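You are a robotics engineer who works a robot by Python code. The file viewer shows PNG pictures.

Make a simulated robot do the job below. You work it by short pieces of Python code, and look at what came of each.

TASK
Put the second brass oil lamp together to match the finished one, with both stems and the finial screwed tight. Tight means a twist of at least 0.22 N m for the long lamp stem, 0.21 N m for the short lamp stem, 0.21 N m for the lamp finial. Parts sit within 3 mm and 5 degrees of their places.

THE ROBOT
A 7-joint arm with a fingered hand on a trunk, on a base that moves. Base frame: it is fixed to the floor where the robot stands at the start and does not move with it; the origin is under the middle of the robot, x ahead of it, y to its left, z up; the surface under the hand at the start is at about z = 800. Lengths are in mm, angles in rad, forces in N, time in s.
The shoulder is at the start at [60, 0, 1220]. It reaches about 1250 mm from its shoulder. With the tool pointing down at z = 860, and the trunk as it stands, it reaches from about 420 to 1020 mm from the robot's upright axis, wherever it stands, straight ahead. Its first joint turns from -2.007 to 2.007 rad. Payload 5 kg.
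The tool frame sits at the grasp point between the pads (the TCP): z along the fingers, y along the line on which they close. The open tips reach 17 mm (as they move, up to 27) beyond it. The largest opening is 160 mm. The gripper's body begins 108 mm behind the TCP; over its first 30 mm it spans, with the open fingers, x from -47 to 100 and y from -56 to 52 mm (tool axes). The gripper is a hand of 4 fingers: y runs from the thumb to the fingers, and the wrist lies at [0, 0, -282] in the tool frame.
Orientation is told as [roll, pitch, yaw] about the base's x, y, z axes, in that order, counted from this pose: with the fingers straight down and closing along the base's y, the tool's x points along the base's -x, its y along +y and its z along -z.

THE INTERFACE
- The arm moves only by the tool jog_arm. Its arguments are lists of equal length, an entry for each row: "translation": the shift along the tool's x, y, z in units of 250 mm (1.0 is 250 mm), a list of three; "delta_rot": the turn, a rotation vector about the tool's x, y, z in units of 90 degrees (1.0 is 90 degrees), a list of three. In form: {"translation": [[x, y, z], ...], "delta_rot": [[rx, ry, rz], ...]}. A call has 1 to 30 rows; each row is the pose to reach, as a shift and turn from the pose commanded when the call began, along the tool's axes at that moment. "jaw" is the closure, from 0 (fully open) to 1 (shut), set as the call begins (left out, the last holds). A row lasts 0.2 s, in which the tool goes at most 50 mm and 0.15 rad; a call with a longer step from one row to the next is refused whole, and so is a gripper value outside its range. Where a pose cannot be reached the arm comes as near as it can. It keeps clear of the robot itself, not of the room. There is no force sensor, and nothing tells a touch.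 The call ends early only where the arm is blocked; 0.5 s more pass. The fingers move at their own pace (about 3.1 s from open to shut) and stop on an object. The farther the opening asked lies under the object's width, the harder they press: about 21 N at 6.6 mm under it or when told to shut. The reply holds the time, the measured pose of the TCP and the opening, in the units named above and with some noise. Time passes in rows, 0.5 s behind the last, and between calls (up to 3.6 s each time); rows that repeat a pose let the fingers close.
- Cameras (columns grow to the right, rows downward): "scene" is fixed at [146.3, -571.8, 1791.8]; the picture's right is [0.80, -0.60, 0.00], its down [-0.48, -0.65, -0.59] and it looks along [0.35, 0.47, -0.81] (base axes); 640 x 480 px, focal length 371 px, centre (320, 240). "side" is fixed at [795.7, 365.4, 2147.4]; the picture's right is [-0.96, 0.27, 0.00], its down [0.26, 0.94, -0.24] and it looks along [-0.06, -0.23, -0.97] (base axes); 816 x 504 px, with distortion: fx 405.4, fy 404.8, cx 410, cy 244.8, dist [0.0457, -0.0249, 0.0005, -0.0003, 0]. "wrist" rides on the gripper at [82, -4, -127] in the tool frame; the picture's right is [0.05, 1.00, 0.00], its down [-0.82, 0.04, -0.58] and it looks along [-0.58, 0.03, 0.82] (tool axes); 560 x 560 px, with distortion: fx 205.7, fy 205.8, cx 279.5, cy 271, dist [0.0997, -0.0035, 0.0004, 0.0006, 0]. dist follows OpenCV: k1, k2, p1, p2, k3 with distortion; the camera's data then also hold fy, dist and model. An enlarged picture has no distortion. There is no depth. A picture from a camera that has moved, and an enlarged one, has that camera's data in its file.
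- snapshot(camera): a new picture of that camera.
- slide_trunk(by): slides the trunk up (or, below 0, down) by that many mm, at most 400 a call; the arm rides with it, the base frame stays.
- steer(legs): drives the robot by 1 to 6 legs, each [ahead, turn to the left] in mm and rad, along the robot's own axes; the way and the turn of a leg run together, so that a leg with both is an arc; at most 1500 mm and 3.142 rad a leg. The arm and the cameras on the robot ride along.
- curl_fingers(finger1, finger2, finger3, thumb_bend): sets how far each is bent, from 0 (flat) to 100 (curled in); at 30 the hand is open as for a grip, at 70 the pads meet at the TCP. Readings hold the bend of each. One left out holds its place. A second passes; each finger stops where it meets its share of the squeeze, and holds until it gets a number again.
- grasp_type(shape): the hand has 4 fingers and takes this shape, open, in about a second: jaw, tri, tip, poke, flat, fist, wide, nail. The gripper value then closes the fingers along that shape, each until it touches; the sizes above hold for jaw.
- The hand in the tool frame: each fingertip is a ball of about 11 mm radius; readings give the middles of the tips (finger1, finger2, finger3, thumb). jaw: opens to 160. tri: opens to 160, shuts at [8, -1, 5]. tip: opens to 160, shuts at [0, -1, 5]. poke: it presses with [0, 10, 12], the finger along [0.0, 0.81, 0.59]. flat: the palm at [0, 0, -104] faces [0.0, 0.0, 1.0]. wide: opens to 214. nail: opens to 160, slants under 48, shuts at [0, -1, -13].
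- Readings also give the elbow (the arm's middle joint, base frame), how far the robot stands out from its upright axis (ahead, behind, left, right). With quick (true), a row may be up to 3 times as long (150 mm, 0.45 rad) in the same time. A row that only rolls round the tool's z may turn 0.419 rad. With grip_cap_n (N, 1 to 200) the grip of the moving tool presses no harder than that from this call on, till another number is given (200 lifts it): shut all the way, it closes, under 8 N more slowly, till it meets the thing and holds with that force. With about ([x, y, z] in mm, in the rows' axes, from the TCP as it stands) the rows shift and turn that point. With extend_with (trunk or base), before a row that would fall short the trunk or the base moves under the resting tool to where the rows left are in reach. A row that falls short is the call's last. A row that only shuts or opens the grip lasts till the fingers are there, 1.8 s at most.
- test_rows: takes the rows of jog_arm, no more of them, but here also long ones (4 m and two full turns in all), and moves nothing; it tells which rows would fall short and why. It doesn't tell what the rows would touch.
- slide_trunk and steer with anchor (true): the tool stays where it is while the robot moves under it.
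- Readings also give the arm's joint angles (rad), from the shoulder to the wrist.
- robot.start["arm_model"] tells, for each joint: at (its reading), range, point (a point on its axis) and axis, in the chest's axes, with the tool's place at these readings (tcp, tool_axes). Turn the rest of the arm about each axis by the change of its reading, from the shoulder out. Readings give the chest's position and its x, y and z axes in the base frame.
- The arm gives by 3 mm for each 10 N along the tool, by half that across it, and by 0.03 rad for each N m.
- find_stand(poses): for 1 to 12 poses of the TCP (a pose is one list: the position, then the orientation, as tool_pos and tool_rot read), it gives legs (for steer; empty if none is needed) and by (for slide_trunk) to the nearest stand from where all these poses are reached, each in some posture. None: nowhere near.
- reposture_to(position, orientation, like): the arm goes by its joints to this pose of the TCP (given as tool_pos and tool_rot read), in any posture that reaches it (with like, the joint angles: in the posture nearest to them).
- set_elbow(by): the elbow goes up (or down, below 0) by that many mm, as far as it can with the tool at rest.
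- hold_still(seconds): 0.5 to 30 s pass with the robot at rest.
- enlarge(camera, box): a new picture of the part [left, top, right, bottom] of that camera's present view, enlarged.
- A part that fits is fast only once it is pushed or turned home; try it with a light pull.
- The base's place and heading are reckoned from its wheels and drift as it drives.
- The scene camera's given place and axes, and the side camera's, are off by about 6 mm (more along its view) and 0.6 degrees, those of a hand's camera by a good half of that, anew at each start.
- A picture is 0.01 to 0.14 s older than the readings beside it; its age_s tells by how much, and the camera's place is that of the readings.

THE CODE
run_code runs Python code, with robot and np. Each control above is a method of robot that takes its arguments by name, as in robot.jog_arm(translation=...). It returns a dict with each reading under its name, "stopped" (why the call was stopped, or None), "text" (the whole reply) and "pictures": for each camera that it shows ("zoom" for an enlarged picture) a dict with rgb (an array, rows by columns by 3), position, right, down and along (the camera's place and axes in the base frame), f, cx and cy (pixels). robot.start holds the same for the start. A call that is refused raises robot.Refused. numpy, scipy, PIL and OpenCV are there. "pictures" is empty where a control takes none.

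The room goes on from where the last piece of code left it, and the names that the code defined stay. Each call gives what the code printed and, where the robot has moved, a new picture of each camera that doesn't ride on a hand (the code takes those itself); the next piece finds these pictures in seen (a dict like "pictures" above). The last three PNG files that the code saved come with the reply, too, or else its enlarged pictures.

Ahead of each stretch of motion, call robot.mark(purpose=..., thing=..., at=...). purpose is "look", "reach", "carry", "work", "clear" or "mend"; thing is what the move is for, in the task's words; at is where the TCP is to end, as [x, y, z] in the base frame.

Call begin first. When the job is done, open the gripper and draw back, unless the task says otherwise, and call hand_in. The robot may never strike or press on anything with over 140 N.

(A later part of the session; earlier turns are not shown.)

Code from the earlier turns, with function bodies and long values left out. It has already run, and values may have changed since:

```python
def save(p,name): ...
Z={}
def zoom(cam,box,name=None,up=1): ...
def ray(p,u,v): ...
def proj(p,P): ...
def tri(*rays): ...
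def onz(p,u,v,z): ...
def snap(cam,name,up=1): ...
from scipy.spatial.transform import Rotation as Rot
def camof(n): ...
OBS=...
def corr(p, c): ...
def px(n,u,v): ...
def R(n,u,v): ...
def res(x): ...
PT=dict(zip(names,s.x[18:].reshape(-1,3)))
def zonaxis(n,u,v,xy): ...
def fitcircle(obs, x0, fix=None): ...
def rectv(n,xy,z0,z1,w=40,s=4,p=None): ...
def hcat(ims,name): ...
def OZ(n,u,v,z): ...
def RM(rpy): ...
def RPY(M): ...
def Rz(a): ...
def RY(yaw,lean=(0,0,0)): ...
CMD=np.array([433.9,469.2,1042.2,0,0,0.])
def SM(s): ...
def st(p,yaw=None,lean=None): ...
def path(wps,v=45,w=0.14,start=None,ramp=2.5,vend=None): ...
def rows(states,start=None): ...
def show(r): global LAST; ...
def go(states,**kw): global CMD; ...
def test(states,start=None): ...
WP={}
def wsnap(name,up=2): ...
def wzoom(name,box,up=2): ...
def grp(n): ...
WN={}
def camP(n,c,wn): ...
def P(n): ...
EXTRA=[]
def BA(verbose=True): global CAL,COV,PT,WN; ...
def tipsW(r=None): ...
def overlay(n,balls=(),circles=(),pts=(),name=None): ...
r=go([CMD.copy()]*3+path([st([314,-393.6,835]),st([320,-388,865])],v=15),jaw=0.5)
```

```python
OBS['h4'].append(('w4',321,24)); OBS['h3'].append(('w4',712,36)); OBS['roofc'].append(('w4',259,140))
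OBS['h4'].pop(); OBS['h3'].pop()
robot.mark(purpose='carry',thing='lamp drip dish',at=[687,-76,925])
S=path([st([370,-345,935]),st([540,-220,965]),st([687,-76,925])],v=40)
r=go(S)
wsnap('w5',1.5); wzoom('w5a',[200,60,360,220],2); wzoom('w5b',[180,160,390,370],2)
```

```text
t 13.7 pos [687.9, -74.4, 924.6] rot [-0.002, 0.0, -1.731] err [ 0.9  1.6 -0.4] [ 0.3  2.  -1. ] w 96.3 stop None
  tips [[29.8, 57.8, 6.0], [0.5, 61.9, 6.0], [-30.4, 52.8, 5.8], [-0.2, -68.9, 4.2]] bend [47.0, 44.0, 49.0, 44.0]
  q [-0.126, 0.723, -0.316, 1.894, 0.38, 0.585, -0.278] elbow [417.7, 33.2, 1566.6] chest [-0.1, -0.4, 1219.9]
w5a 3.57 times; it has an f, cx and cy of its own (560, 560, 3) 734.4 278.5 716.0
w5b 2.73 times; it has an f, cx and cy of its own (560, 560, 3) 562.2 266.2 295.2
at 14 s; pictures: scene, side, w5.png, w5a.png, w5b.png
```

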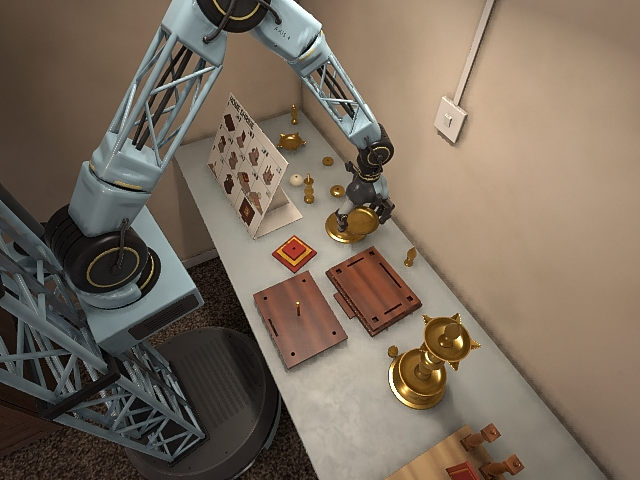

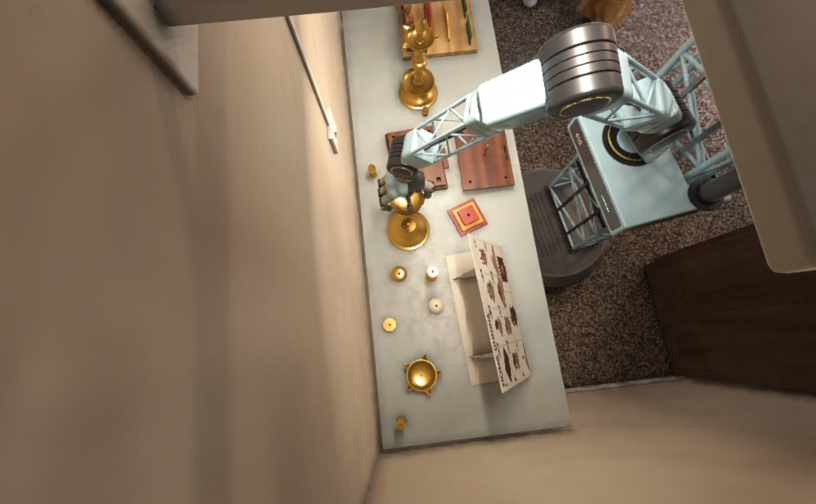

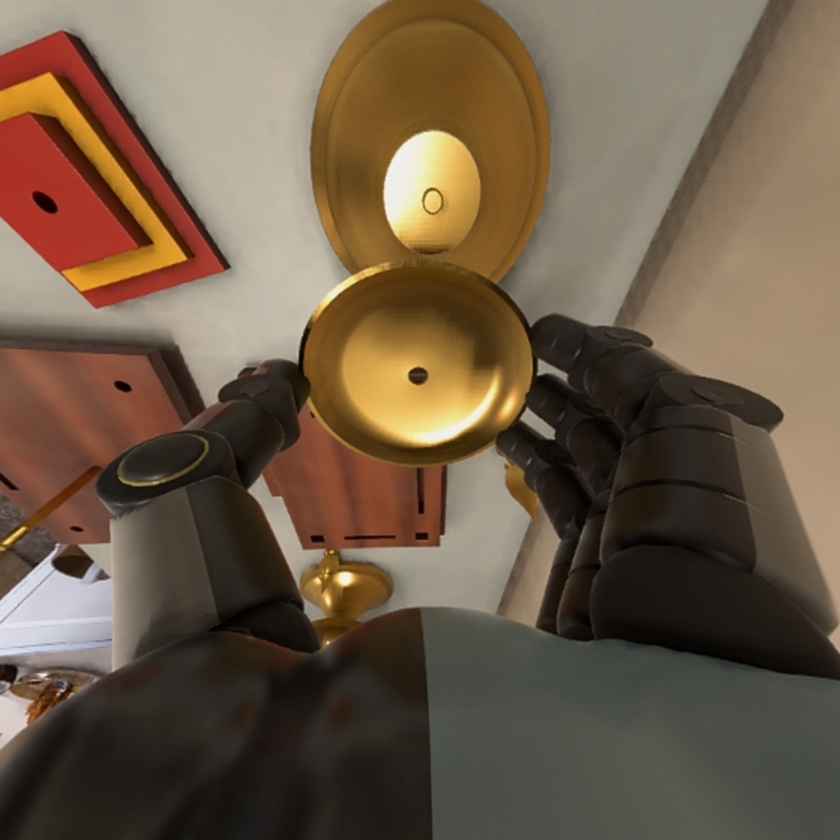

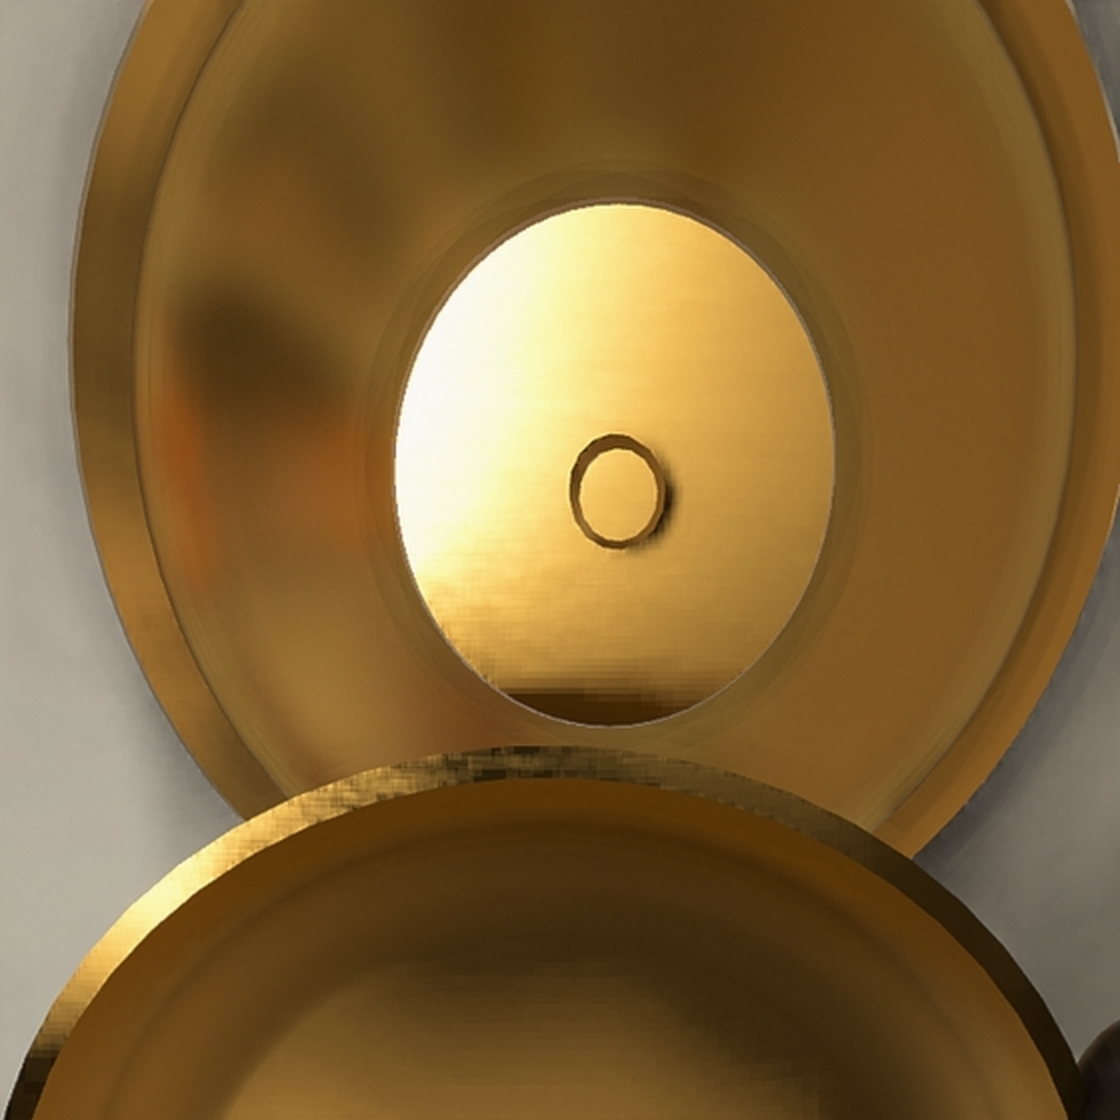

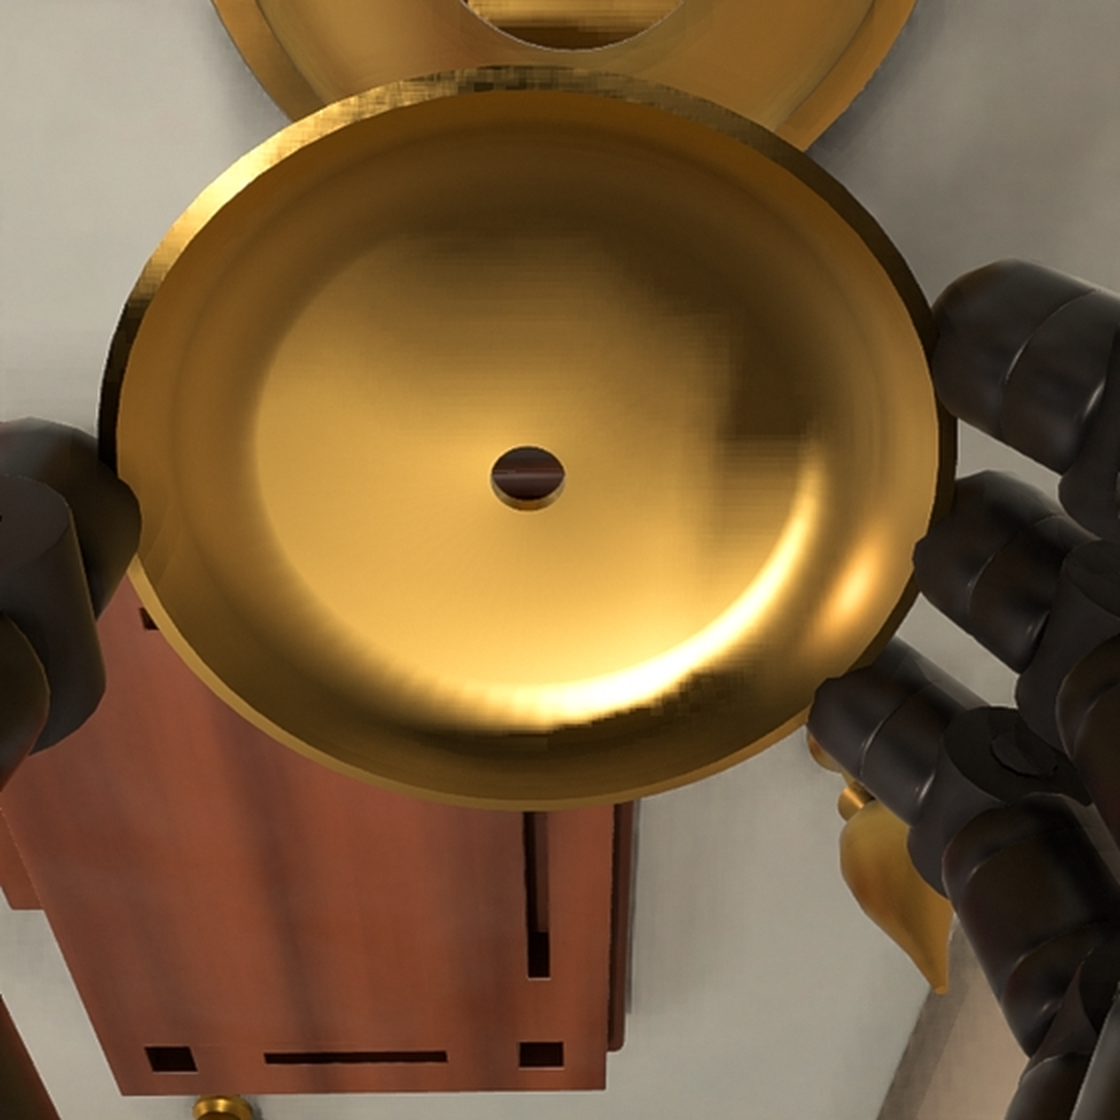

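```python
zoom('scene',[305,175,412,255],'c_h5',1.5)
zoom('side',[360,170,496,254],'s_h5',1.5)
wzoom('w5c',[0,20,170,230],2)
```

```text
c_h5 5.98 times; it has an f, cx and cy of its own (480, 640, 3) 2219.1 89.7 389.5
s_h5 5.99 times; it has an f, cx and cy of its own (504, 816, 3) 2429.9 300.6 448.4
w5c 3.01 times; it has an f, cx and cy of its own (560, 560, 3) 619.7 764.5 668.7
at 14 s; pictures: c_h5.png, s_h5.png, w5c.png
```

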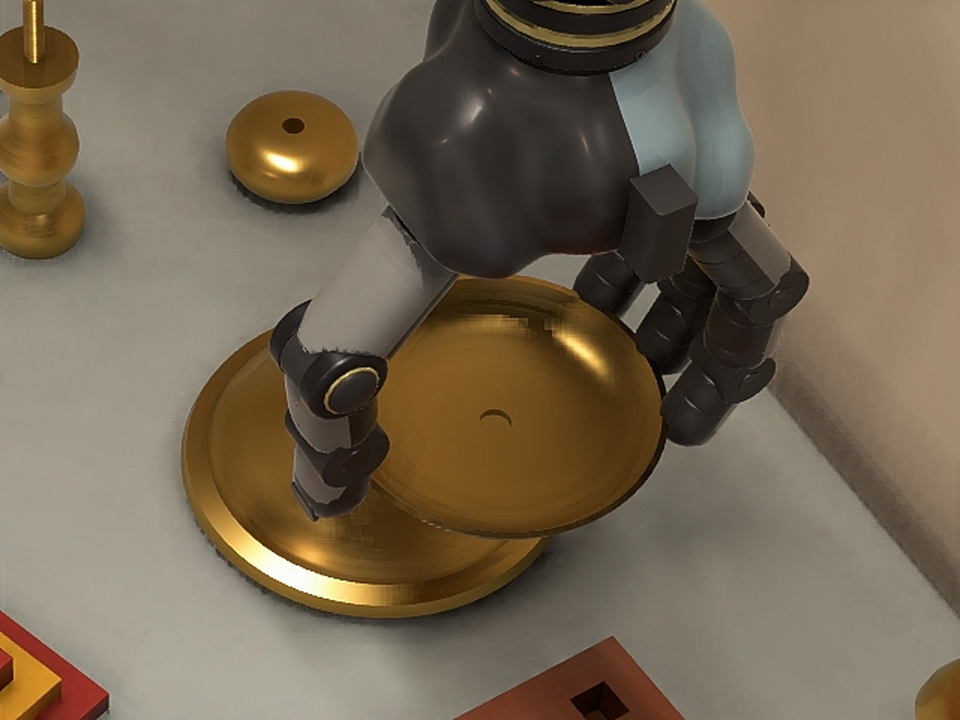

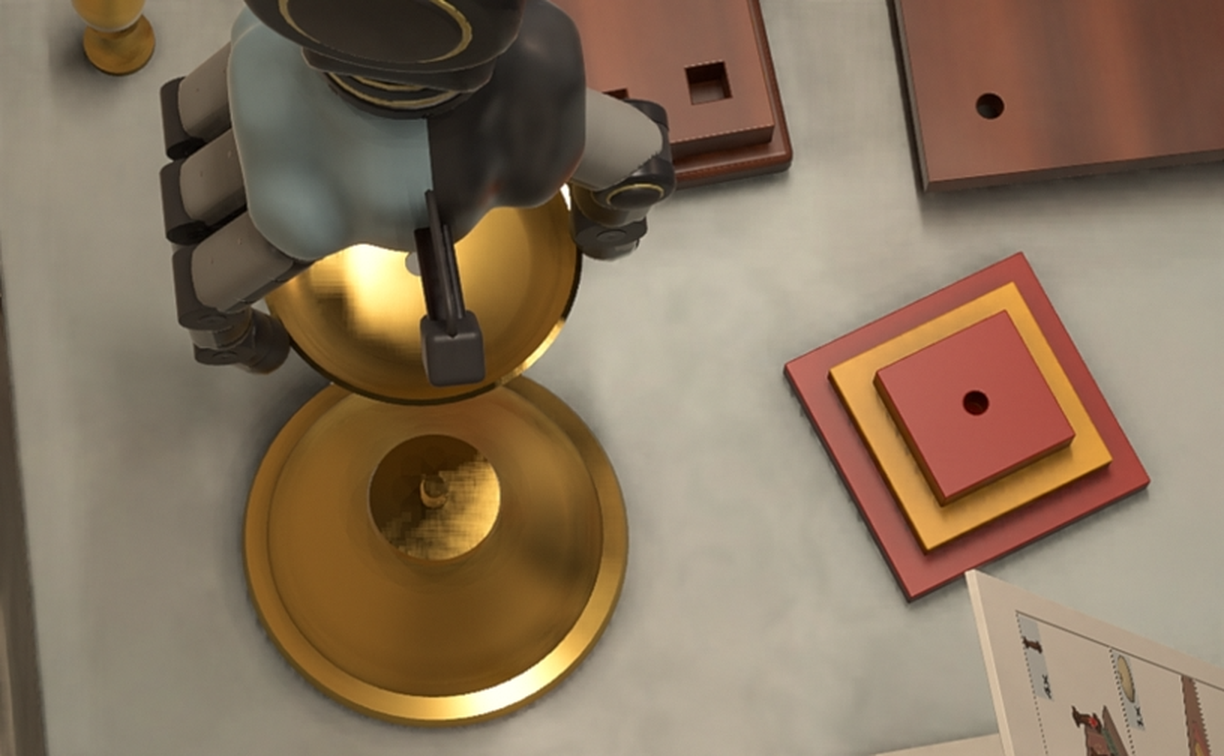

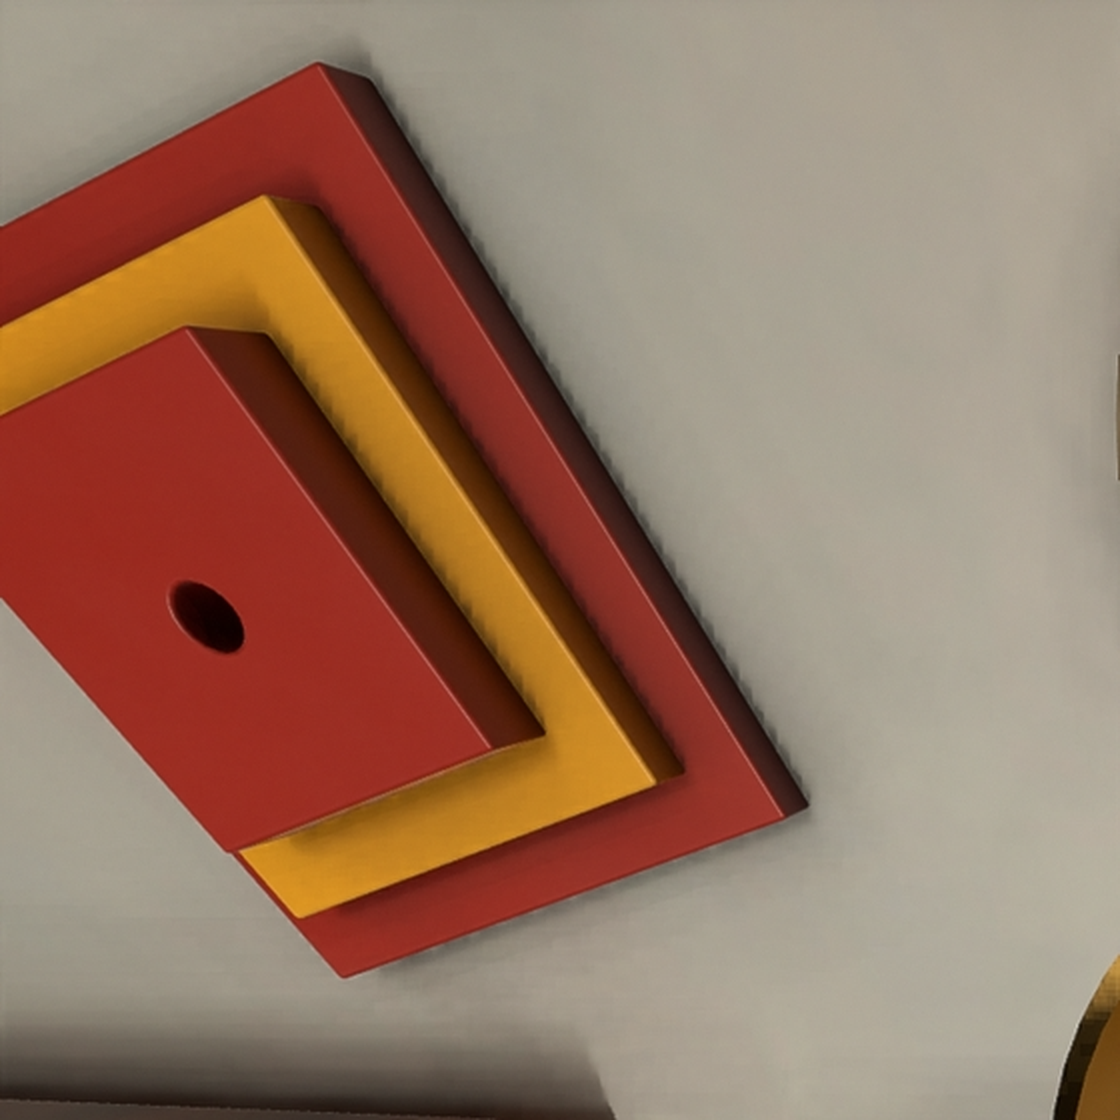

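```python
OBS['stud0'].append(('w5a',618,495)); OBS['fintip'].append(('w5b',941,990))
OBS['h1'].append(('w5',122,386)); OBS['h3'].append(('w5',76,529))
OBS['pyh']=[('w5c',206,618),('s_h5',976,403)]
OBS['py1']=[('w5c',320,63),('s_h5',910,596)]
OBS['py2']=[('w5c',782,817),('s_h5',785,366)]
OBS['py3']=[('w5c',344,977),('s_h5',1021,253),('c_d',400,94)]
OBS['held5']=[('w5b',528,478),('c_h5',496,421)]
EXTRA.append(lambda D,c,wn:[(D['py1'][2]-D['py2'][2])/0.3,(D['py3'][2]-D['py2'][2])/0.3])
BA()
def tcpof(n):
    d=WN.get(grp(n),np.zeros(6)); r=WP[n][1]
    return np.array(r['tool_pos'])+d[:3], Rot.from_rotvec(d[3:]/1000).as_matrix()@RM(r['tool_rot'])
t,M=tcpof('w5'); print('hole in tool',M.T@(PT['held5']-t)); print('shift',PT['stud0']-PT['held5'])
print('foot top',fitcircle([('w5a',395,470),('w5a',835,465),('w5a',620,202),('w5a',610,727),('s_a',235,228),('s_a',366,228),('s_a',300,164),('s_a',300,290),('c_mid',582,632),('c_mid',722,632),('c_mid',652,684)],[698,0,856,24]))
```

```text
{'scene': array([ 1.61, -7.6 ,  5.26, -0.14,  0.11, -0.43]), 'side': array([-6.75,  6.35, 15.07,  0.19,  0.62, -0.62]), 'wrist': array([-8.59,  3.03,  2.85,  2.71,  1.34, -1.11])} sd wrist [1.04 1.71 2.38 0.13 0.11 0.1 ] cost 4106.0 n 69
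{'w0': array([ 0.03, -0.05,  0.58, -0.56, -0.51, -1.38]), 'w1': array([-1.39, -2.62, -0.11, -5.82,  1.69, -5.94]), 'w2': array([ 0.71,  2.18,  0.07, -0.6 ,  0.4 , -3.49]), 'w4': array([ 0.27,  0.86,  0.03,  0.42, -0.1 , -1.06]), 'w5': array([ 0.25, -0.44, -0.53, 12.01, -4.58, 15.57])}
reftip [ 525.02 -497.54 1154.49] [1.28 1.26 2.72] [0.54 1.82]
smalltip [ 519.43 -408.65  847.32] [1.18 1.14 2.85] [1.45 3.21 0.62]
fintip [ 766.32 -224.64  878.9 ] [1.19 1.21 2.83] [0.77 8.36 2.43]
h1 [ 446.97 -103.29  834.48] [1.05 1.03 2.81] [ 3.42  3.51 11.16]
h2 [322.14 -84.36 836.41] [1.   1.01 2.81] [0.75 2.87]
h3 [ 411.24 -280.81  839.83] [1.06 1.04 2.81] [ 5.74  9.19  1.14 66.32]
h4 [ 294.03 -265.43  836.63] [1.01 1.   2.81] [0.88 3.83 0.68]
rod [ 370.8  -182.44  906.01] [1.01 1.05 2.84] [0.19 0.84]
dish [ 310.73 -387.77  799.06] [1.05 1.07 2.92] [0.58 3.4  0.5  0.17]
stud0 [693.42   2.37 869.98] [1.09 1.06 2.86] [0.76 0.99 0.17]
ball [762.4  142.31 820.11] [1.25 1.16 3.  ] [0.39 0.37]
studA [661.46 176.08 925.47] [1.12 1.09 2.85] [0.28 0.26]
white [673.47 275.4  826.64] [1.2  1.15 3.01] [0.29 0.25]
ring [832.86 292.53 809.07] [1.36 1.27 3.14] [0.53 0.41]
star [775.06 466.52 798.68] [1.37 1.38 3.16] [0.52 0.54]
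studB [871.09 578.24 889.17] [1.47 1.57 3.3 ] [0.1  0.08]
cardTN [ 558.2  125.6 1060.5] [1.12 1.17 2.8 ] [1.14 0.93]
cardTF [ 595.76  540.14 1059.79] [1.4  1.42 2.83] [0.99 1.36 4.26]
cardBF [444.9  554.04 803.2 ] [1.39 1.56 3.12] [1.27 2.38 5.69]
cardBN [406.65 139.3  803.79] [1.09 1.03 3.07] [0.87 2.28 4.16]
cardbase [596.12 121.18 799.5 ] [1.25 1.21 3.06] [0.42 0.45]
roofc [ 263.37 -288.85  832.39] [1.01 0.99 2.85] [1.11 1.83 1.58 0.65 0.76]
pyh [482.98   7.78 827.12] [1.14 0.97 2.91] [0.71 2.39]
py1 [521.86  72.2  805.51] [1.09 0.99 2.84] [0.79 3.8 ]
py2 [546.7  -29.59 804.48] [1.06 1.01 2.84] [0.59 1.63]
py3 [447.88 -51.32 803.73] [1.04 0.97 2.83] [2.38 4.4  4.83]
held5 [680.93 -70.44 905.6 ] [1.09 1.1  2.77] [0.45 1.41]
hole in tool [ 3.09 -7.8  18.51]
shift [ 12.49  72.81 -35.62]
foot top (array([693.31,   2.42, 856.96,  24.26]), np.float64(1.3957651489639034))
at 14 s; pictures: none, as the robot has not moved
```

```python
OBS['h3'].pop()
BA()
t,M=tcpof('w5'); print('hole in tool',M.T@(PT['held5']-t)); print('shift',PT['stud0']-PT['held5'])
print('foot top',fitcircle([('w5a',395,470),('w5a',835,465),('w5a',620,202),('w5a',610,727),('s_a',235,228),('s_a',366,228),('s_a',300,164),('s_a',300,290),('c_mid',582,632),('c_mid',722,632),('c_mid',652,684)],[698,0,856,24]))
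```

```text
{'scene': array([ 4.33, -3.28, -0.35,  0.24,  0.25, -0.39]), 'side': array([ 1.57,  0.72,  2.53, -0.03, -0.05, -0.23]), 'wrist': array([-0.96, -2.11, -2.47, -0.16, -0.04, -0.01])} sd wrist [1.05 1.71 2.35 0.14 0.11 0.1 ] cost 14.2 n 67
{'w0': array([-0.04, -0.02,  0.09, -0.23,  0.06, -0.22]), 'w1': array([-0.28, -0.37,  0.26, -0.44,  0.33, -0.16]), 'w2': array([ 0.22,  0.07, -0.22, -0.12, -0.03, -0.25]), 'w4': array([-0.03,  0.46,  0.06,  0.29,  0.06, -0.28]), 'w5': array([ 0.09, -0.14, -0.2 , -0.26, -0.5 ,  0.92])}
reftip [ 526.04 -502.34 1158.88] [1.27 1.25 2.71] [0.06 0.19]
smalltip [ 522.57 -413.67  851.82] [1.18 1.14 2.82] [0.14 0.27 0.03]
fintip [ 765.65 -230.78  890.68] [1.17 1.2  2.8 ] [0.07 0.23 0.02]
h1 [ 449.89 -102.36  832.33] [1.06 1.03 2.78] [0.11 0.05 0.27]
h2 [327.43 -83.62 832.3 ] [1.02 1.02 2.78] [0.03 0.1 ]
h3 [ 422.46 -284.47  832.25] [1.08 1.04 2.78] [0.06 0.27 0.03]
h4 [ 299.99 -265.81  832.28] [1.02 0.99 2.78] [0.2  0.42 0.08]
rod [ 375.15 -184.19  906.91] [1.02 1.05 2.81] [0.02 0.08]
dish [ 314.41 -391.19  802.35] [1.05 1.06 2.87] [0.11 0.28 0.12 0.06]
stud0 [699.71  -0.42 873.86] [1.1  1.06 2.82] [0.03 0.39 0.06]
ball [770.17 141.29 824.04] [1.26 1.16 2.97] [0.01 0.01]
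studA [667.8  175.39 929.42] [1.13 1.08 2.82] [0.01 0.01]
white [681.22 275.6  830.28] [1.22 1.15 2.97] [0.03 0.03]
ring [841.76 292.31 813.61] [1.37 1.26 3.11] [0.06 0.05]
star [784.3  467.81 803.07] [1.38 1.38 3.12] [0.07 0.04]
studB [880.42 579.71 895.16] [1.48 1.56 3.27] [0.16 0.14]
cardTN [ 562.51  124.49 1065.61] [1.13 1.17 2.78] [0.19 0.17]
cardTF [ 602.57  541.79 1065.64] [1.42 1.41 2.81] [0.3  0.29 0.6 ]
cardBF [453.2  557.09 805.75] [1.41 1.56 3.08] [1.03 1.96 0.13]
cardBN [412.4  139.23 806.19] [1.11 1.03 3.03] [0.77 1.06 0.69]
cardbase [603.17 120.74 802.3 ] [1.26 1.21 3.02] [0.18 0.2 ]
roofc [ 268.27 -288.99  831.16] [1.02 0.99 2.82] [0.11 0.22 0.14 0.34 0.27]
pyh [491.32  10.89 834.41] [1.15 0.97 2.86] [0.   0.01]
py1 [532.69  71.3  810.17] [1.11 0.99 2.81] [0.06 0.42]
py2 [551.68 -29.84 810.11] [1.07 1.   2.8 ] [0.27 0.61]
py3 [450.9  -49.51 810.  ] [1.05 0.97 2.79] [0.09 0.24 0.23]
held5 [685.16 -72.12 909.11] [1.09 1.1  2.74] [0.08 0.24]
hole in tool [ 1.94 -3.16 15.29]
shift [ 14.55  71.7  -35.25]
foot top (array([699.57,  -0.32, 860.  ,  24.11]), np.float64(0.4396137772951221))
at 14 s; pictures: none, as the robot has not moved
```

```python
robot.mark(purpose='carry',thing='lamp drip dish',at=[701.5,-4.3,878])
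S=path([st([699,-15,912]),st([701.55,-4.3,895.5])],v=20)
r=go(S)
wzoom('w6a',[232,203,326,297],1.5)
zoom('scene',[305,175,412,255],'c_h6',1.5)
```

```text
t 15.6 pos [700.8, -4.5, 895.4] rot [-0.001, 0.002, -1.729] err [-0.75 -0.2  -0.1 ] [2.1 0.7 1. ] w 96.3 stop None
  tips [[29.8, 57.8, 6.0], [0.5, 61.9, 6.0], [-30.4, 52.8, 5.8], [-0.2, -68.9, 4.2]] bend [47.0, 44.0, 49.0, 44.0]
  q [-0.232, 0.78, -0.311, 1.866, 0.419, 0.56, -0.194] elbow [433.3, 77.1, 1545.2] chest [0.4, -0.8, 1219.7]
w6a 5.99 times; it has an f, cx and cy of its own (560, 560, 3) 1232.6 282.9 403.7
c_h6 5.98 times; it has an f, cx and cy of its own (480, 640, 3) 2219.1 89.7 389.5
at 16 s; pictures: scene, side, w6a.png, c_h6.png
```

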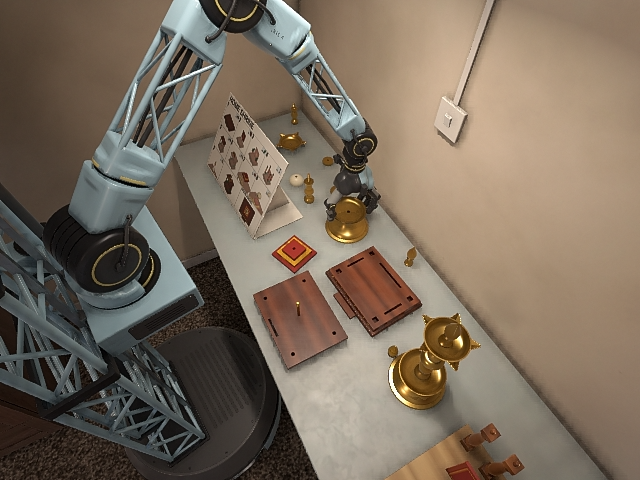

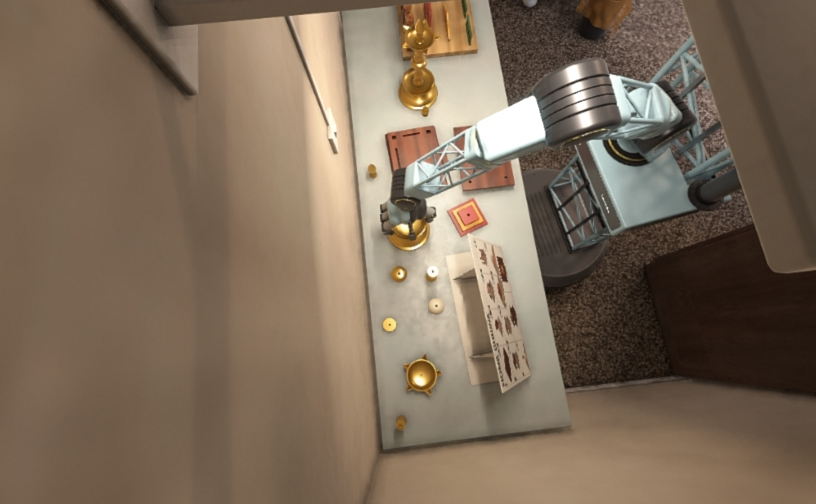

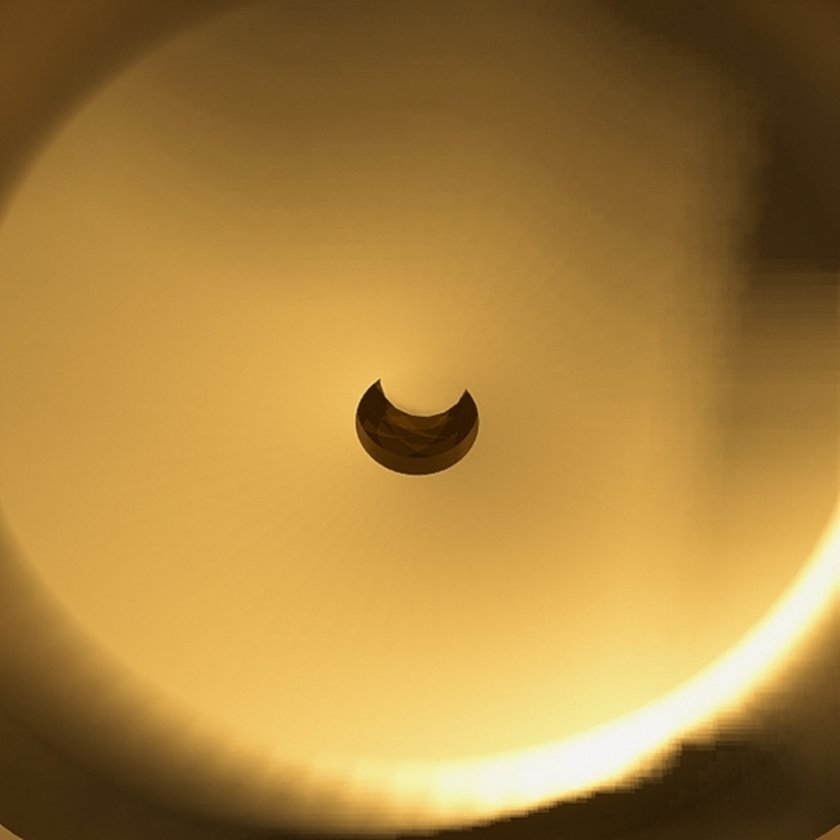

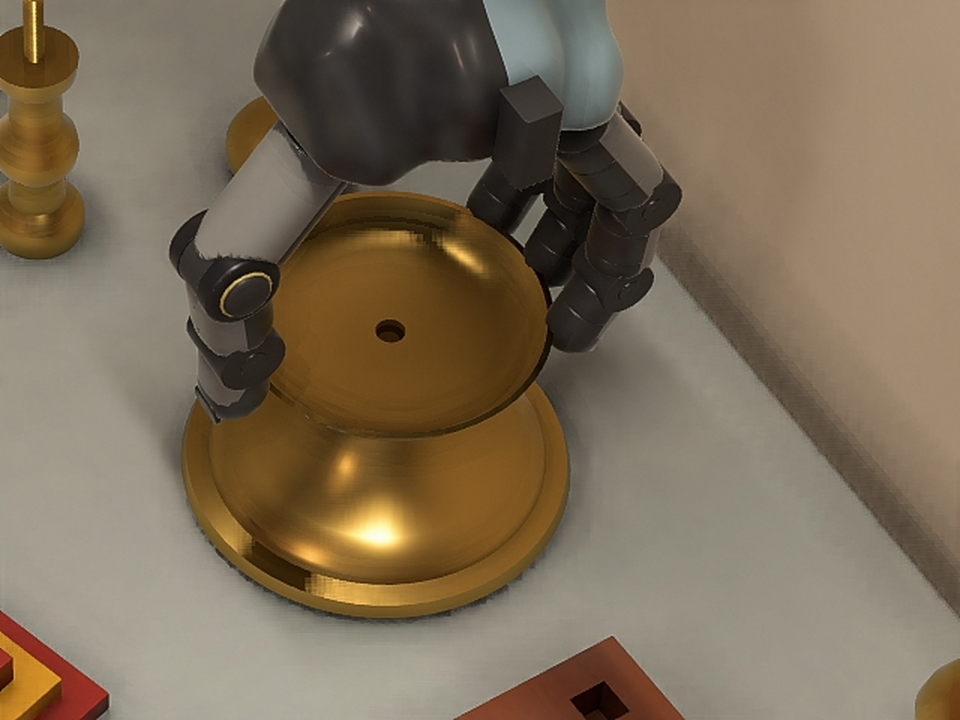

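```python
OBS['stud0'].append(('w6a',424,379))
OBS['held6']=[('w6a',417.5,423),('c_h6',390,331)]
BA(False); print(WN['w6'],PT['stud0'],PT['held6'],PT['stud0']-PT['held6'])
t,M=tcpof('w6a'); print('hole in tool',M.T@(PT['held6']-t))
```

```text
{'scene': array([ 3.01, -2.41, -1.11,  0.26,  0.35, -0.33]), 'side': array([ 1.51, -0.12,  2.21, -0.02, -0.07, -0.12]), 'wrist': array([-1.41, -1.87, -2.12, -0.21, -0.07,  0.1 ])} sd wrist [1.04 1.71 2.34 0.14 0.11 0.1 ] cost 19.3 n 70
[-0.61  0.48 -0.23  0.13  0.17  0.02] [699.96  -1.51 874.45] [699.3   -2.49 880.68] [ 0.67  0.98 -6.23]
hole in tool [ 1.34 -1.11 14.5 ]
at 16 s; pictures: none, as the robot has not moved
```

```python
for n in ['w1','w1a','w2','w2a','w3','w4','w5','w5a','w5b','w6a']:
    r=WP[n][1]; M=RM(r['tool_rot']); p=Z[n]
    print(n,M.T@(p['position']-r['tool_pos']),np.round(M.T@p['along'],4).tolist(),np.round(M.T@p['right'],4).tolist(),'cam-cmd',SM(WP[n][0]).T@(p['position']-WP[n][0][:3]))
```

```text
w1 [  81.13   -3.92 -127.47] [-0.577, 0.0301, 0.8161] [0.052, 0.9987, -0.0] cam-cmd [  81.67   -4.81 -126.4 ]
w1a [  81.13   -3.92 -127.47] [-0.577, 0.0301, 0.8161] [0.052, 0.9987, -0.0] cam-cmd [  81.67   -4.81 -126.4 ]
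w2 [  79.69   -3.73 -128.33] [-0.5759, 0.0286, 0.817] [0.0499, 0.9988, 0.0002] cam-cmd [  80.08   -5.26 -127.6 ]
w2a [  79.69   -3.73 -128.33] [-0.5759, 0.0286, 0.817] [0.0499, 0.9988, 0.0002] cam-cmd [  80.08   -5.26 -127.6 ]
w3 [  82.3    -4.55 -127.33] [-0.5763, 0.0285, 0.8167] [0.0516, 0.9986, 0.0014] cam-cmd [  81.79   -5.94 -127.7 ]
w4 [  79.88   -4.6  -126.62] [-0.5753, 0.0294, 0.8176] [0.0512, 0.9987, 0.0001] cam-cmd [  79.72   -5.   -125.8 ]
w5 [  80.63   -5.89 -127.19] [-0.5764, 0.0312, 0.8165] [0.0515, 0.9987, -0.0017] cam-cmd [  82.36   -4.92 -126.8 ]
w5a [  80.63   -5.89 -127.19] [-0.5764, 0.0312, 0.8165] [0.0515, 0.9987, -0.0017] cam-cmd [  82.36   -4.92 -126.8 ]
w5b [  80.63   -5.89 -127.19] [-0.5764, 0.0312, 0.8165] [0.0515, 0.9987, -0.0017] cam-cmd [  82.36   -4.92 -126.8 ]
w6a [  80.54   -3.42 -127.14] [-0.5778, 0.0318, 0.8155] [0.0501, 0.9988, -0.0034] cam-cmd [  79.96   -4.08 -127.2 ]
at 16 s; pictures: none, as the robot has not moved
```

```python
MP=np.array([81.6,-4.3,-127.2])
_a=np.array([-0.5764,0.0297,0.8166]);_a/=np.linalg.norm(_a); _r=np.array([0.051,0.9987,-0.0005]); _r-=_a*(_a@_r); _r/=np.linalg.norm(_r)
MR=np.stack([_r,np.cross(_a,_r),_a],1)
WP['w0']=(np.array([433.9,469.2,1042.2,0,0,0.]),robot.start)
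FREE={}  # group -> weight of the commanded pose (0 when in contact)
def tool_prior(n):
    c,r=WP[n]; p=Z[n]
    Mc=np.stack([p['right'],p['down'],p['along']],1); Rc=Rot.from_matrix(Mc@MR.T)
    w=[1,1,FREE.get(grp(n),0.6)]
    Rm=Rot.concatenate([Rot.from_matrix(RM(r['tool_rot'])),Rc,Rot.from_matrix(SM(c))]).mean(weights=w).as_matrix()
    t=np.average([np.array(r['tool_pos']),p['position']-Rc.as_matrix()@MP,c[:3]+[0,0,-0.4]],axis=0,weights=w)
    return t,Rm
_TP={}
def tcpof(n,wn=None):
    wn=WN if wn is None else wn
    key=(n,id(Z[n]))
    if key not in _TP: _TP[key]=tool_prior(n)
    t,M=_TP[key]; d=wn.get(grp(n),np.zeros(6))
    return t+d[:3],Rot.from_rotvec(d[3:]/1000).as_matrix()@M
def camP(n,c,wn):
    if camof(n)=='wrist':
        t,M=tcpof(n,wn); q=dict(Z[n]); q['position']=t+M@MP
        q['right'],q['down'],q['along']=(M@MR).T
        return corr(q,c['wrist'])
    return corr(Z[n],c[camof(n)])
WN={}
BA(False); print(WN,PT['stud0'],PT['held6'],PT['stud0']-PT['held6'])
for n,k in [('w5','held5'),('w6a','held6')]:
    t,M=tcpof(n); print('hole in tool',M.T@(PT[k]-t),'tcp-cmd',t-WP[n][0][:3])
```

```text
{'scene': array([ 3.11, -3.04, -0.35,  0.24,  0.33, -0.3 ]), 'side': array([ 0.92, -0.2 ,  2.58, -0.06, -0.05, -0.12]), 'wrist': array([-1.48, -1.76, -1.78, -0.09, -0.04,  0.07])} sd wrist [1.04 1.71 2.34 0.14 0.11 0.1 ] cost 12.3 n 70
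{'w0': array([-0.02, -0.03,  0.12, -0.27, -0.02, -0.21]), 'w1': array([-0.16, -0.03,  0.15,  0.08,  0.16, -0.05]), 'w2': array([ 0.16, -0.16, -0.04, -0.18, -0.02, -0.29]), 'w4': array([-0.04,  0.3 ,  0.04,  0.2 ,  0.05, -0.16]), 'w5': array([ 0.12, -0.32, -0.16, -0.49, -0.54,  0.58]), 'w6': array([-0.08,  0.24, -0.13,  0.06,  0.02, -0.  ])} [700.03  -0.98 873.68] [699.34  -1.92 880.  ] [ 0.69  0.94 -6.32]
hole in tool [ 2.39 -2.29 15.71] tcp-cmd [ 0.24  0.63 -0.56]
hole in tool [ 2.5  -2.36 15.24] tcp-cmd [-0.28 -0.47 -0.26]
at 16 s; pictures: none, as the robot has not moved
```

```python
robot.mark(purpose='carry',thing='lamp drip dish',at=[702.2,-3.4,878])
x,y=702.25,-3.35
r=go([st([x,y,z]) for z in [894.5,893,891,888,884,880.5,878.3]])
wzoom('w7a',[232,203,326,297],1.5)
zoom('scene',[305,175,412,255],'c_h7',1.5)
```

```text
t 17.3 pos [701.7, -1.2, 877.3] rot [-0.001, 0.002, -1.729] err [-0.55  2.15 -1.  ] [2.1 0.7 1. ] w 96.3 stop None
  tips [[29.8, 57.8, 6.0], [-0.4, 63.0, 6.6], [-30.4, 52.8, 5.8], [0.4, -68.3, 3.5]] bend [47.0, 44.0, 49.0, 44.0]
  q [-0.223, 0.806, -0.295, 1.861, 0.426, 0.538, -0.197] elbow [441.3, 75.3, 1534.3] chest [0.4, -0.8, 1219.7]
w7a 5.99 times; it has an f, cx and cy of its own (560, 560, 3) 1232.6 282.9 403.7
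c_h7 5.98 times; it has an f, cx and cy of its own (480, 640, 3) 2219.1 89.7 389.5
at 17 s; pictures: scene, side, w7a.png, c_h7.png
```

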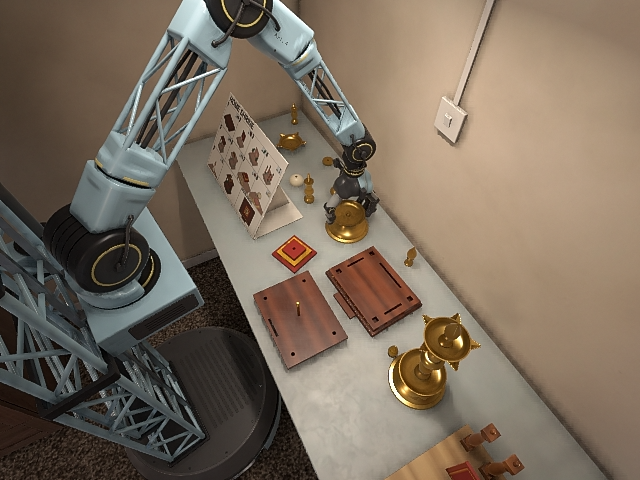

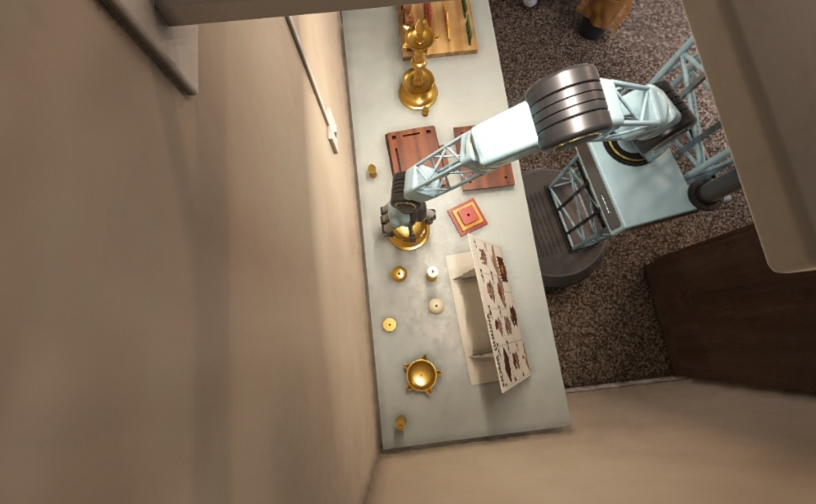

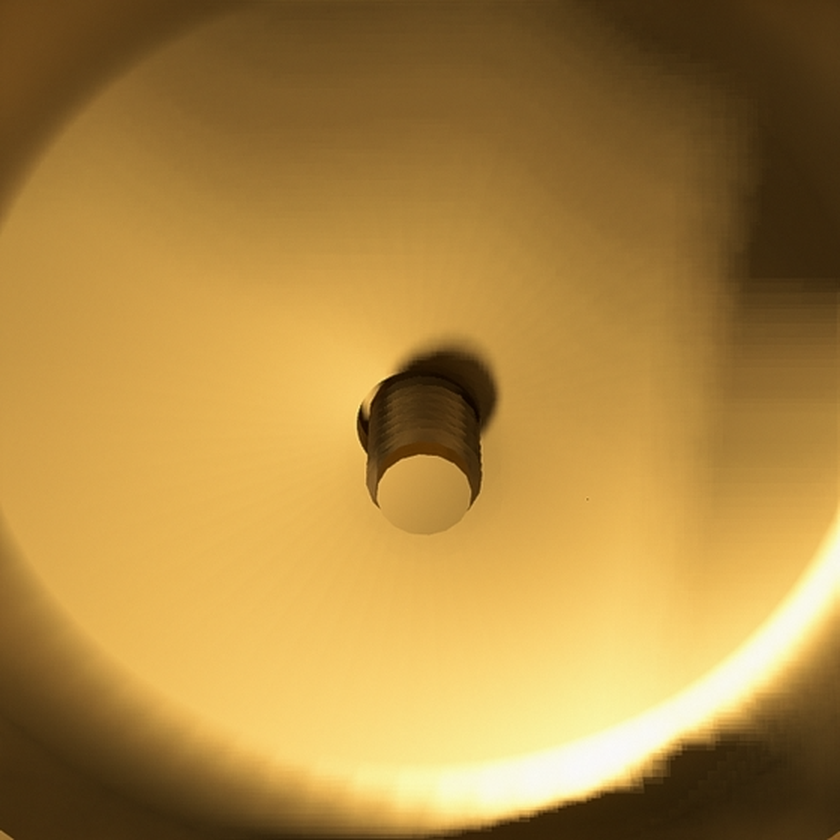

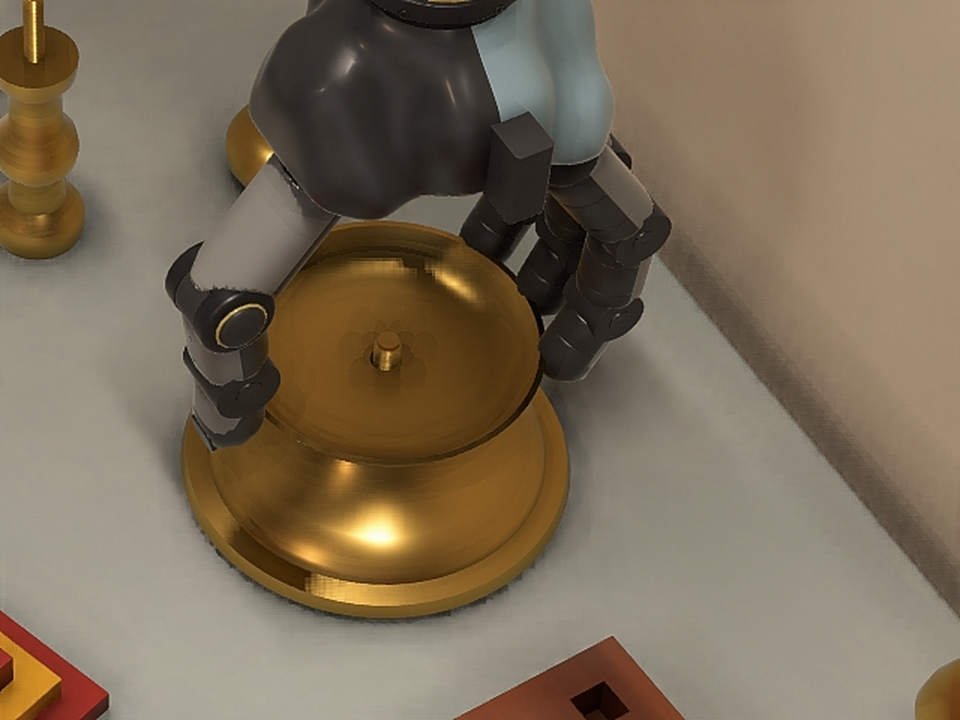

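```python
robot.mark(purpose='clear',thing='lamp drip dish',at=[702,-3,878])
r=robot.grasp_type(shape='tip'); show(r)
wsnap('w8',1.5); wzoom('w8a',[180,160,390,370],1.5)
zoom('scene',[305,165,425,255],'c_h8',1.5)
```

```text
t 18.2 pos [700.9, -3.1, 877.9] rot [0.001, 0.002, -1.729] err [-1.35  0.25 -0.4 ] [ 1.8 -1.3  1. ] w 158.3 stop None
  tips [[29.7, 116.9, -8.7], [-0.6, 87.8, 7.1], [-30.5, 116.4, -7.2], [0.1, -90.2, 5.2]] bend [8.0, 31.0, 9.0, 31.0]
  q [-0.222, 0.806, -0.295, 1.862, 0.428, 0.534, -0.199] elbow [445.0, 71.7, 1537.1] chest [0.2, -0.9, 1219.7]
w8a 2.73 times; it has an f, cx and cy of its own (560, 560, 3) 562.2 266.2 295.2
c_h8 5.33 times; it has an f, cx and cy of its own (480, 640, 3) 1978.7 80.0 400.0
at 18 s; pictures: scene, side, w8.png, w8a.png, c_h8.png
```

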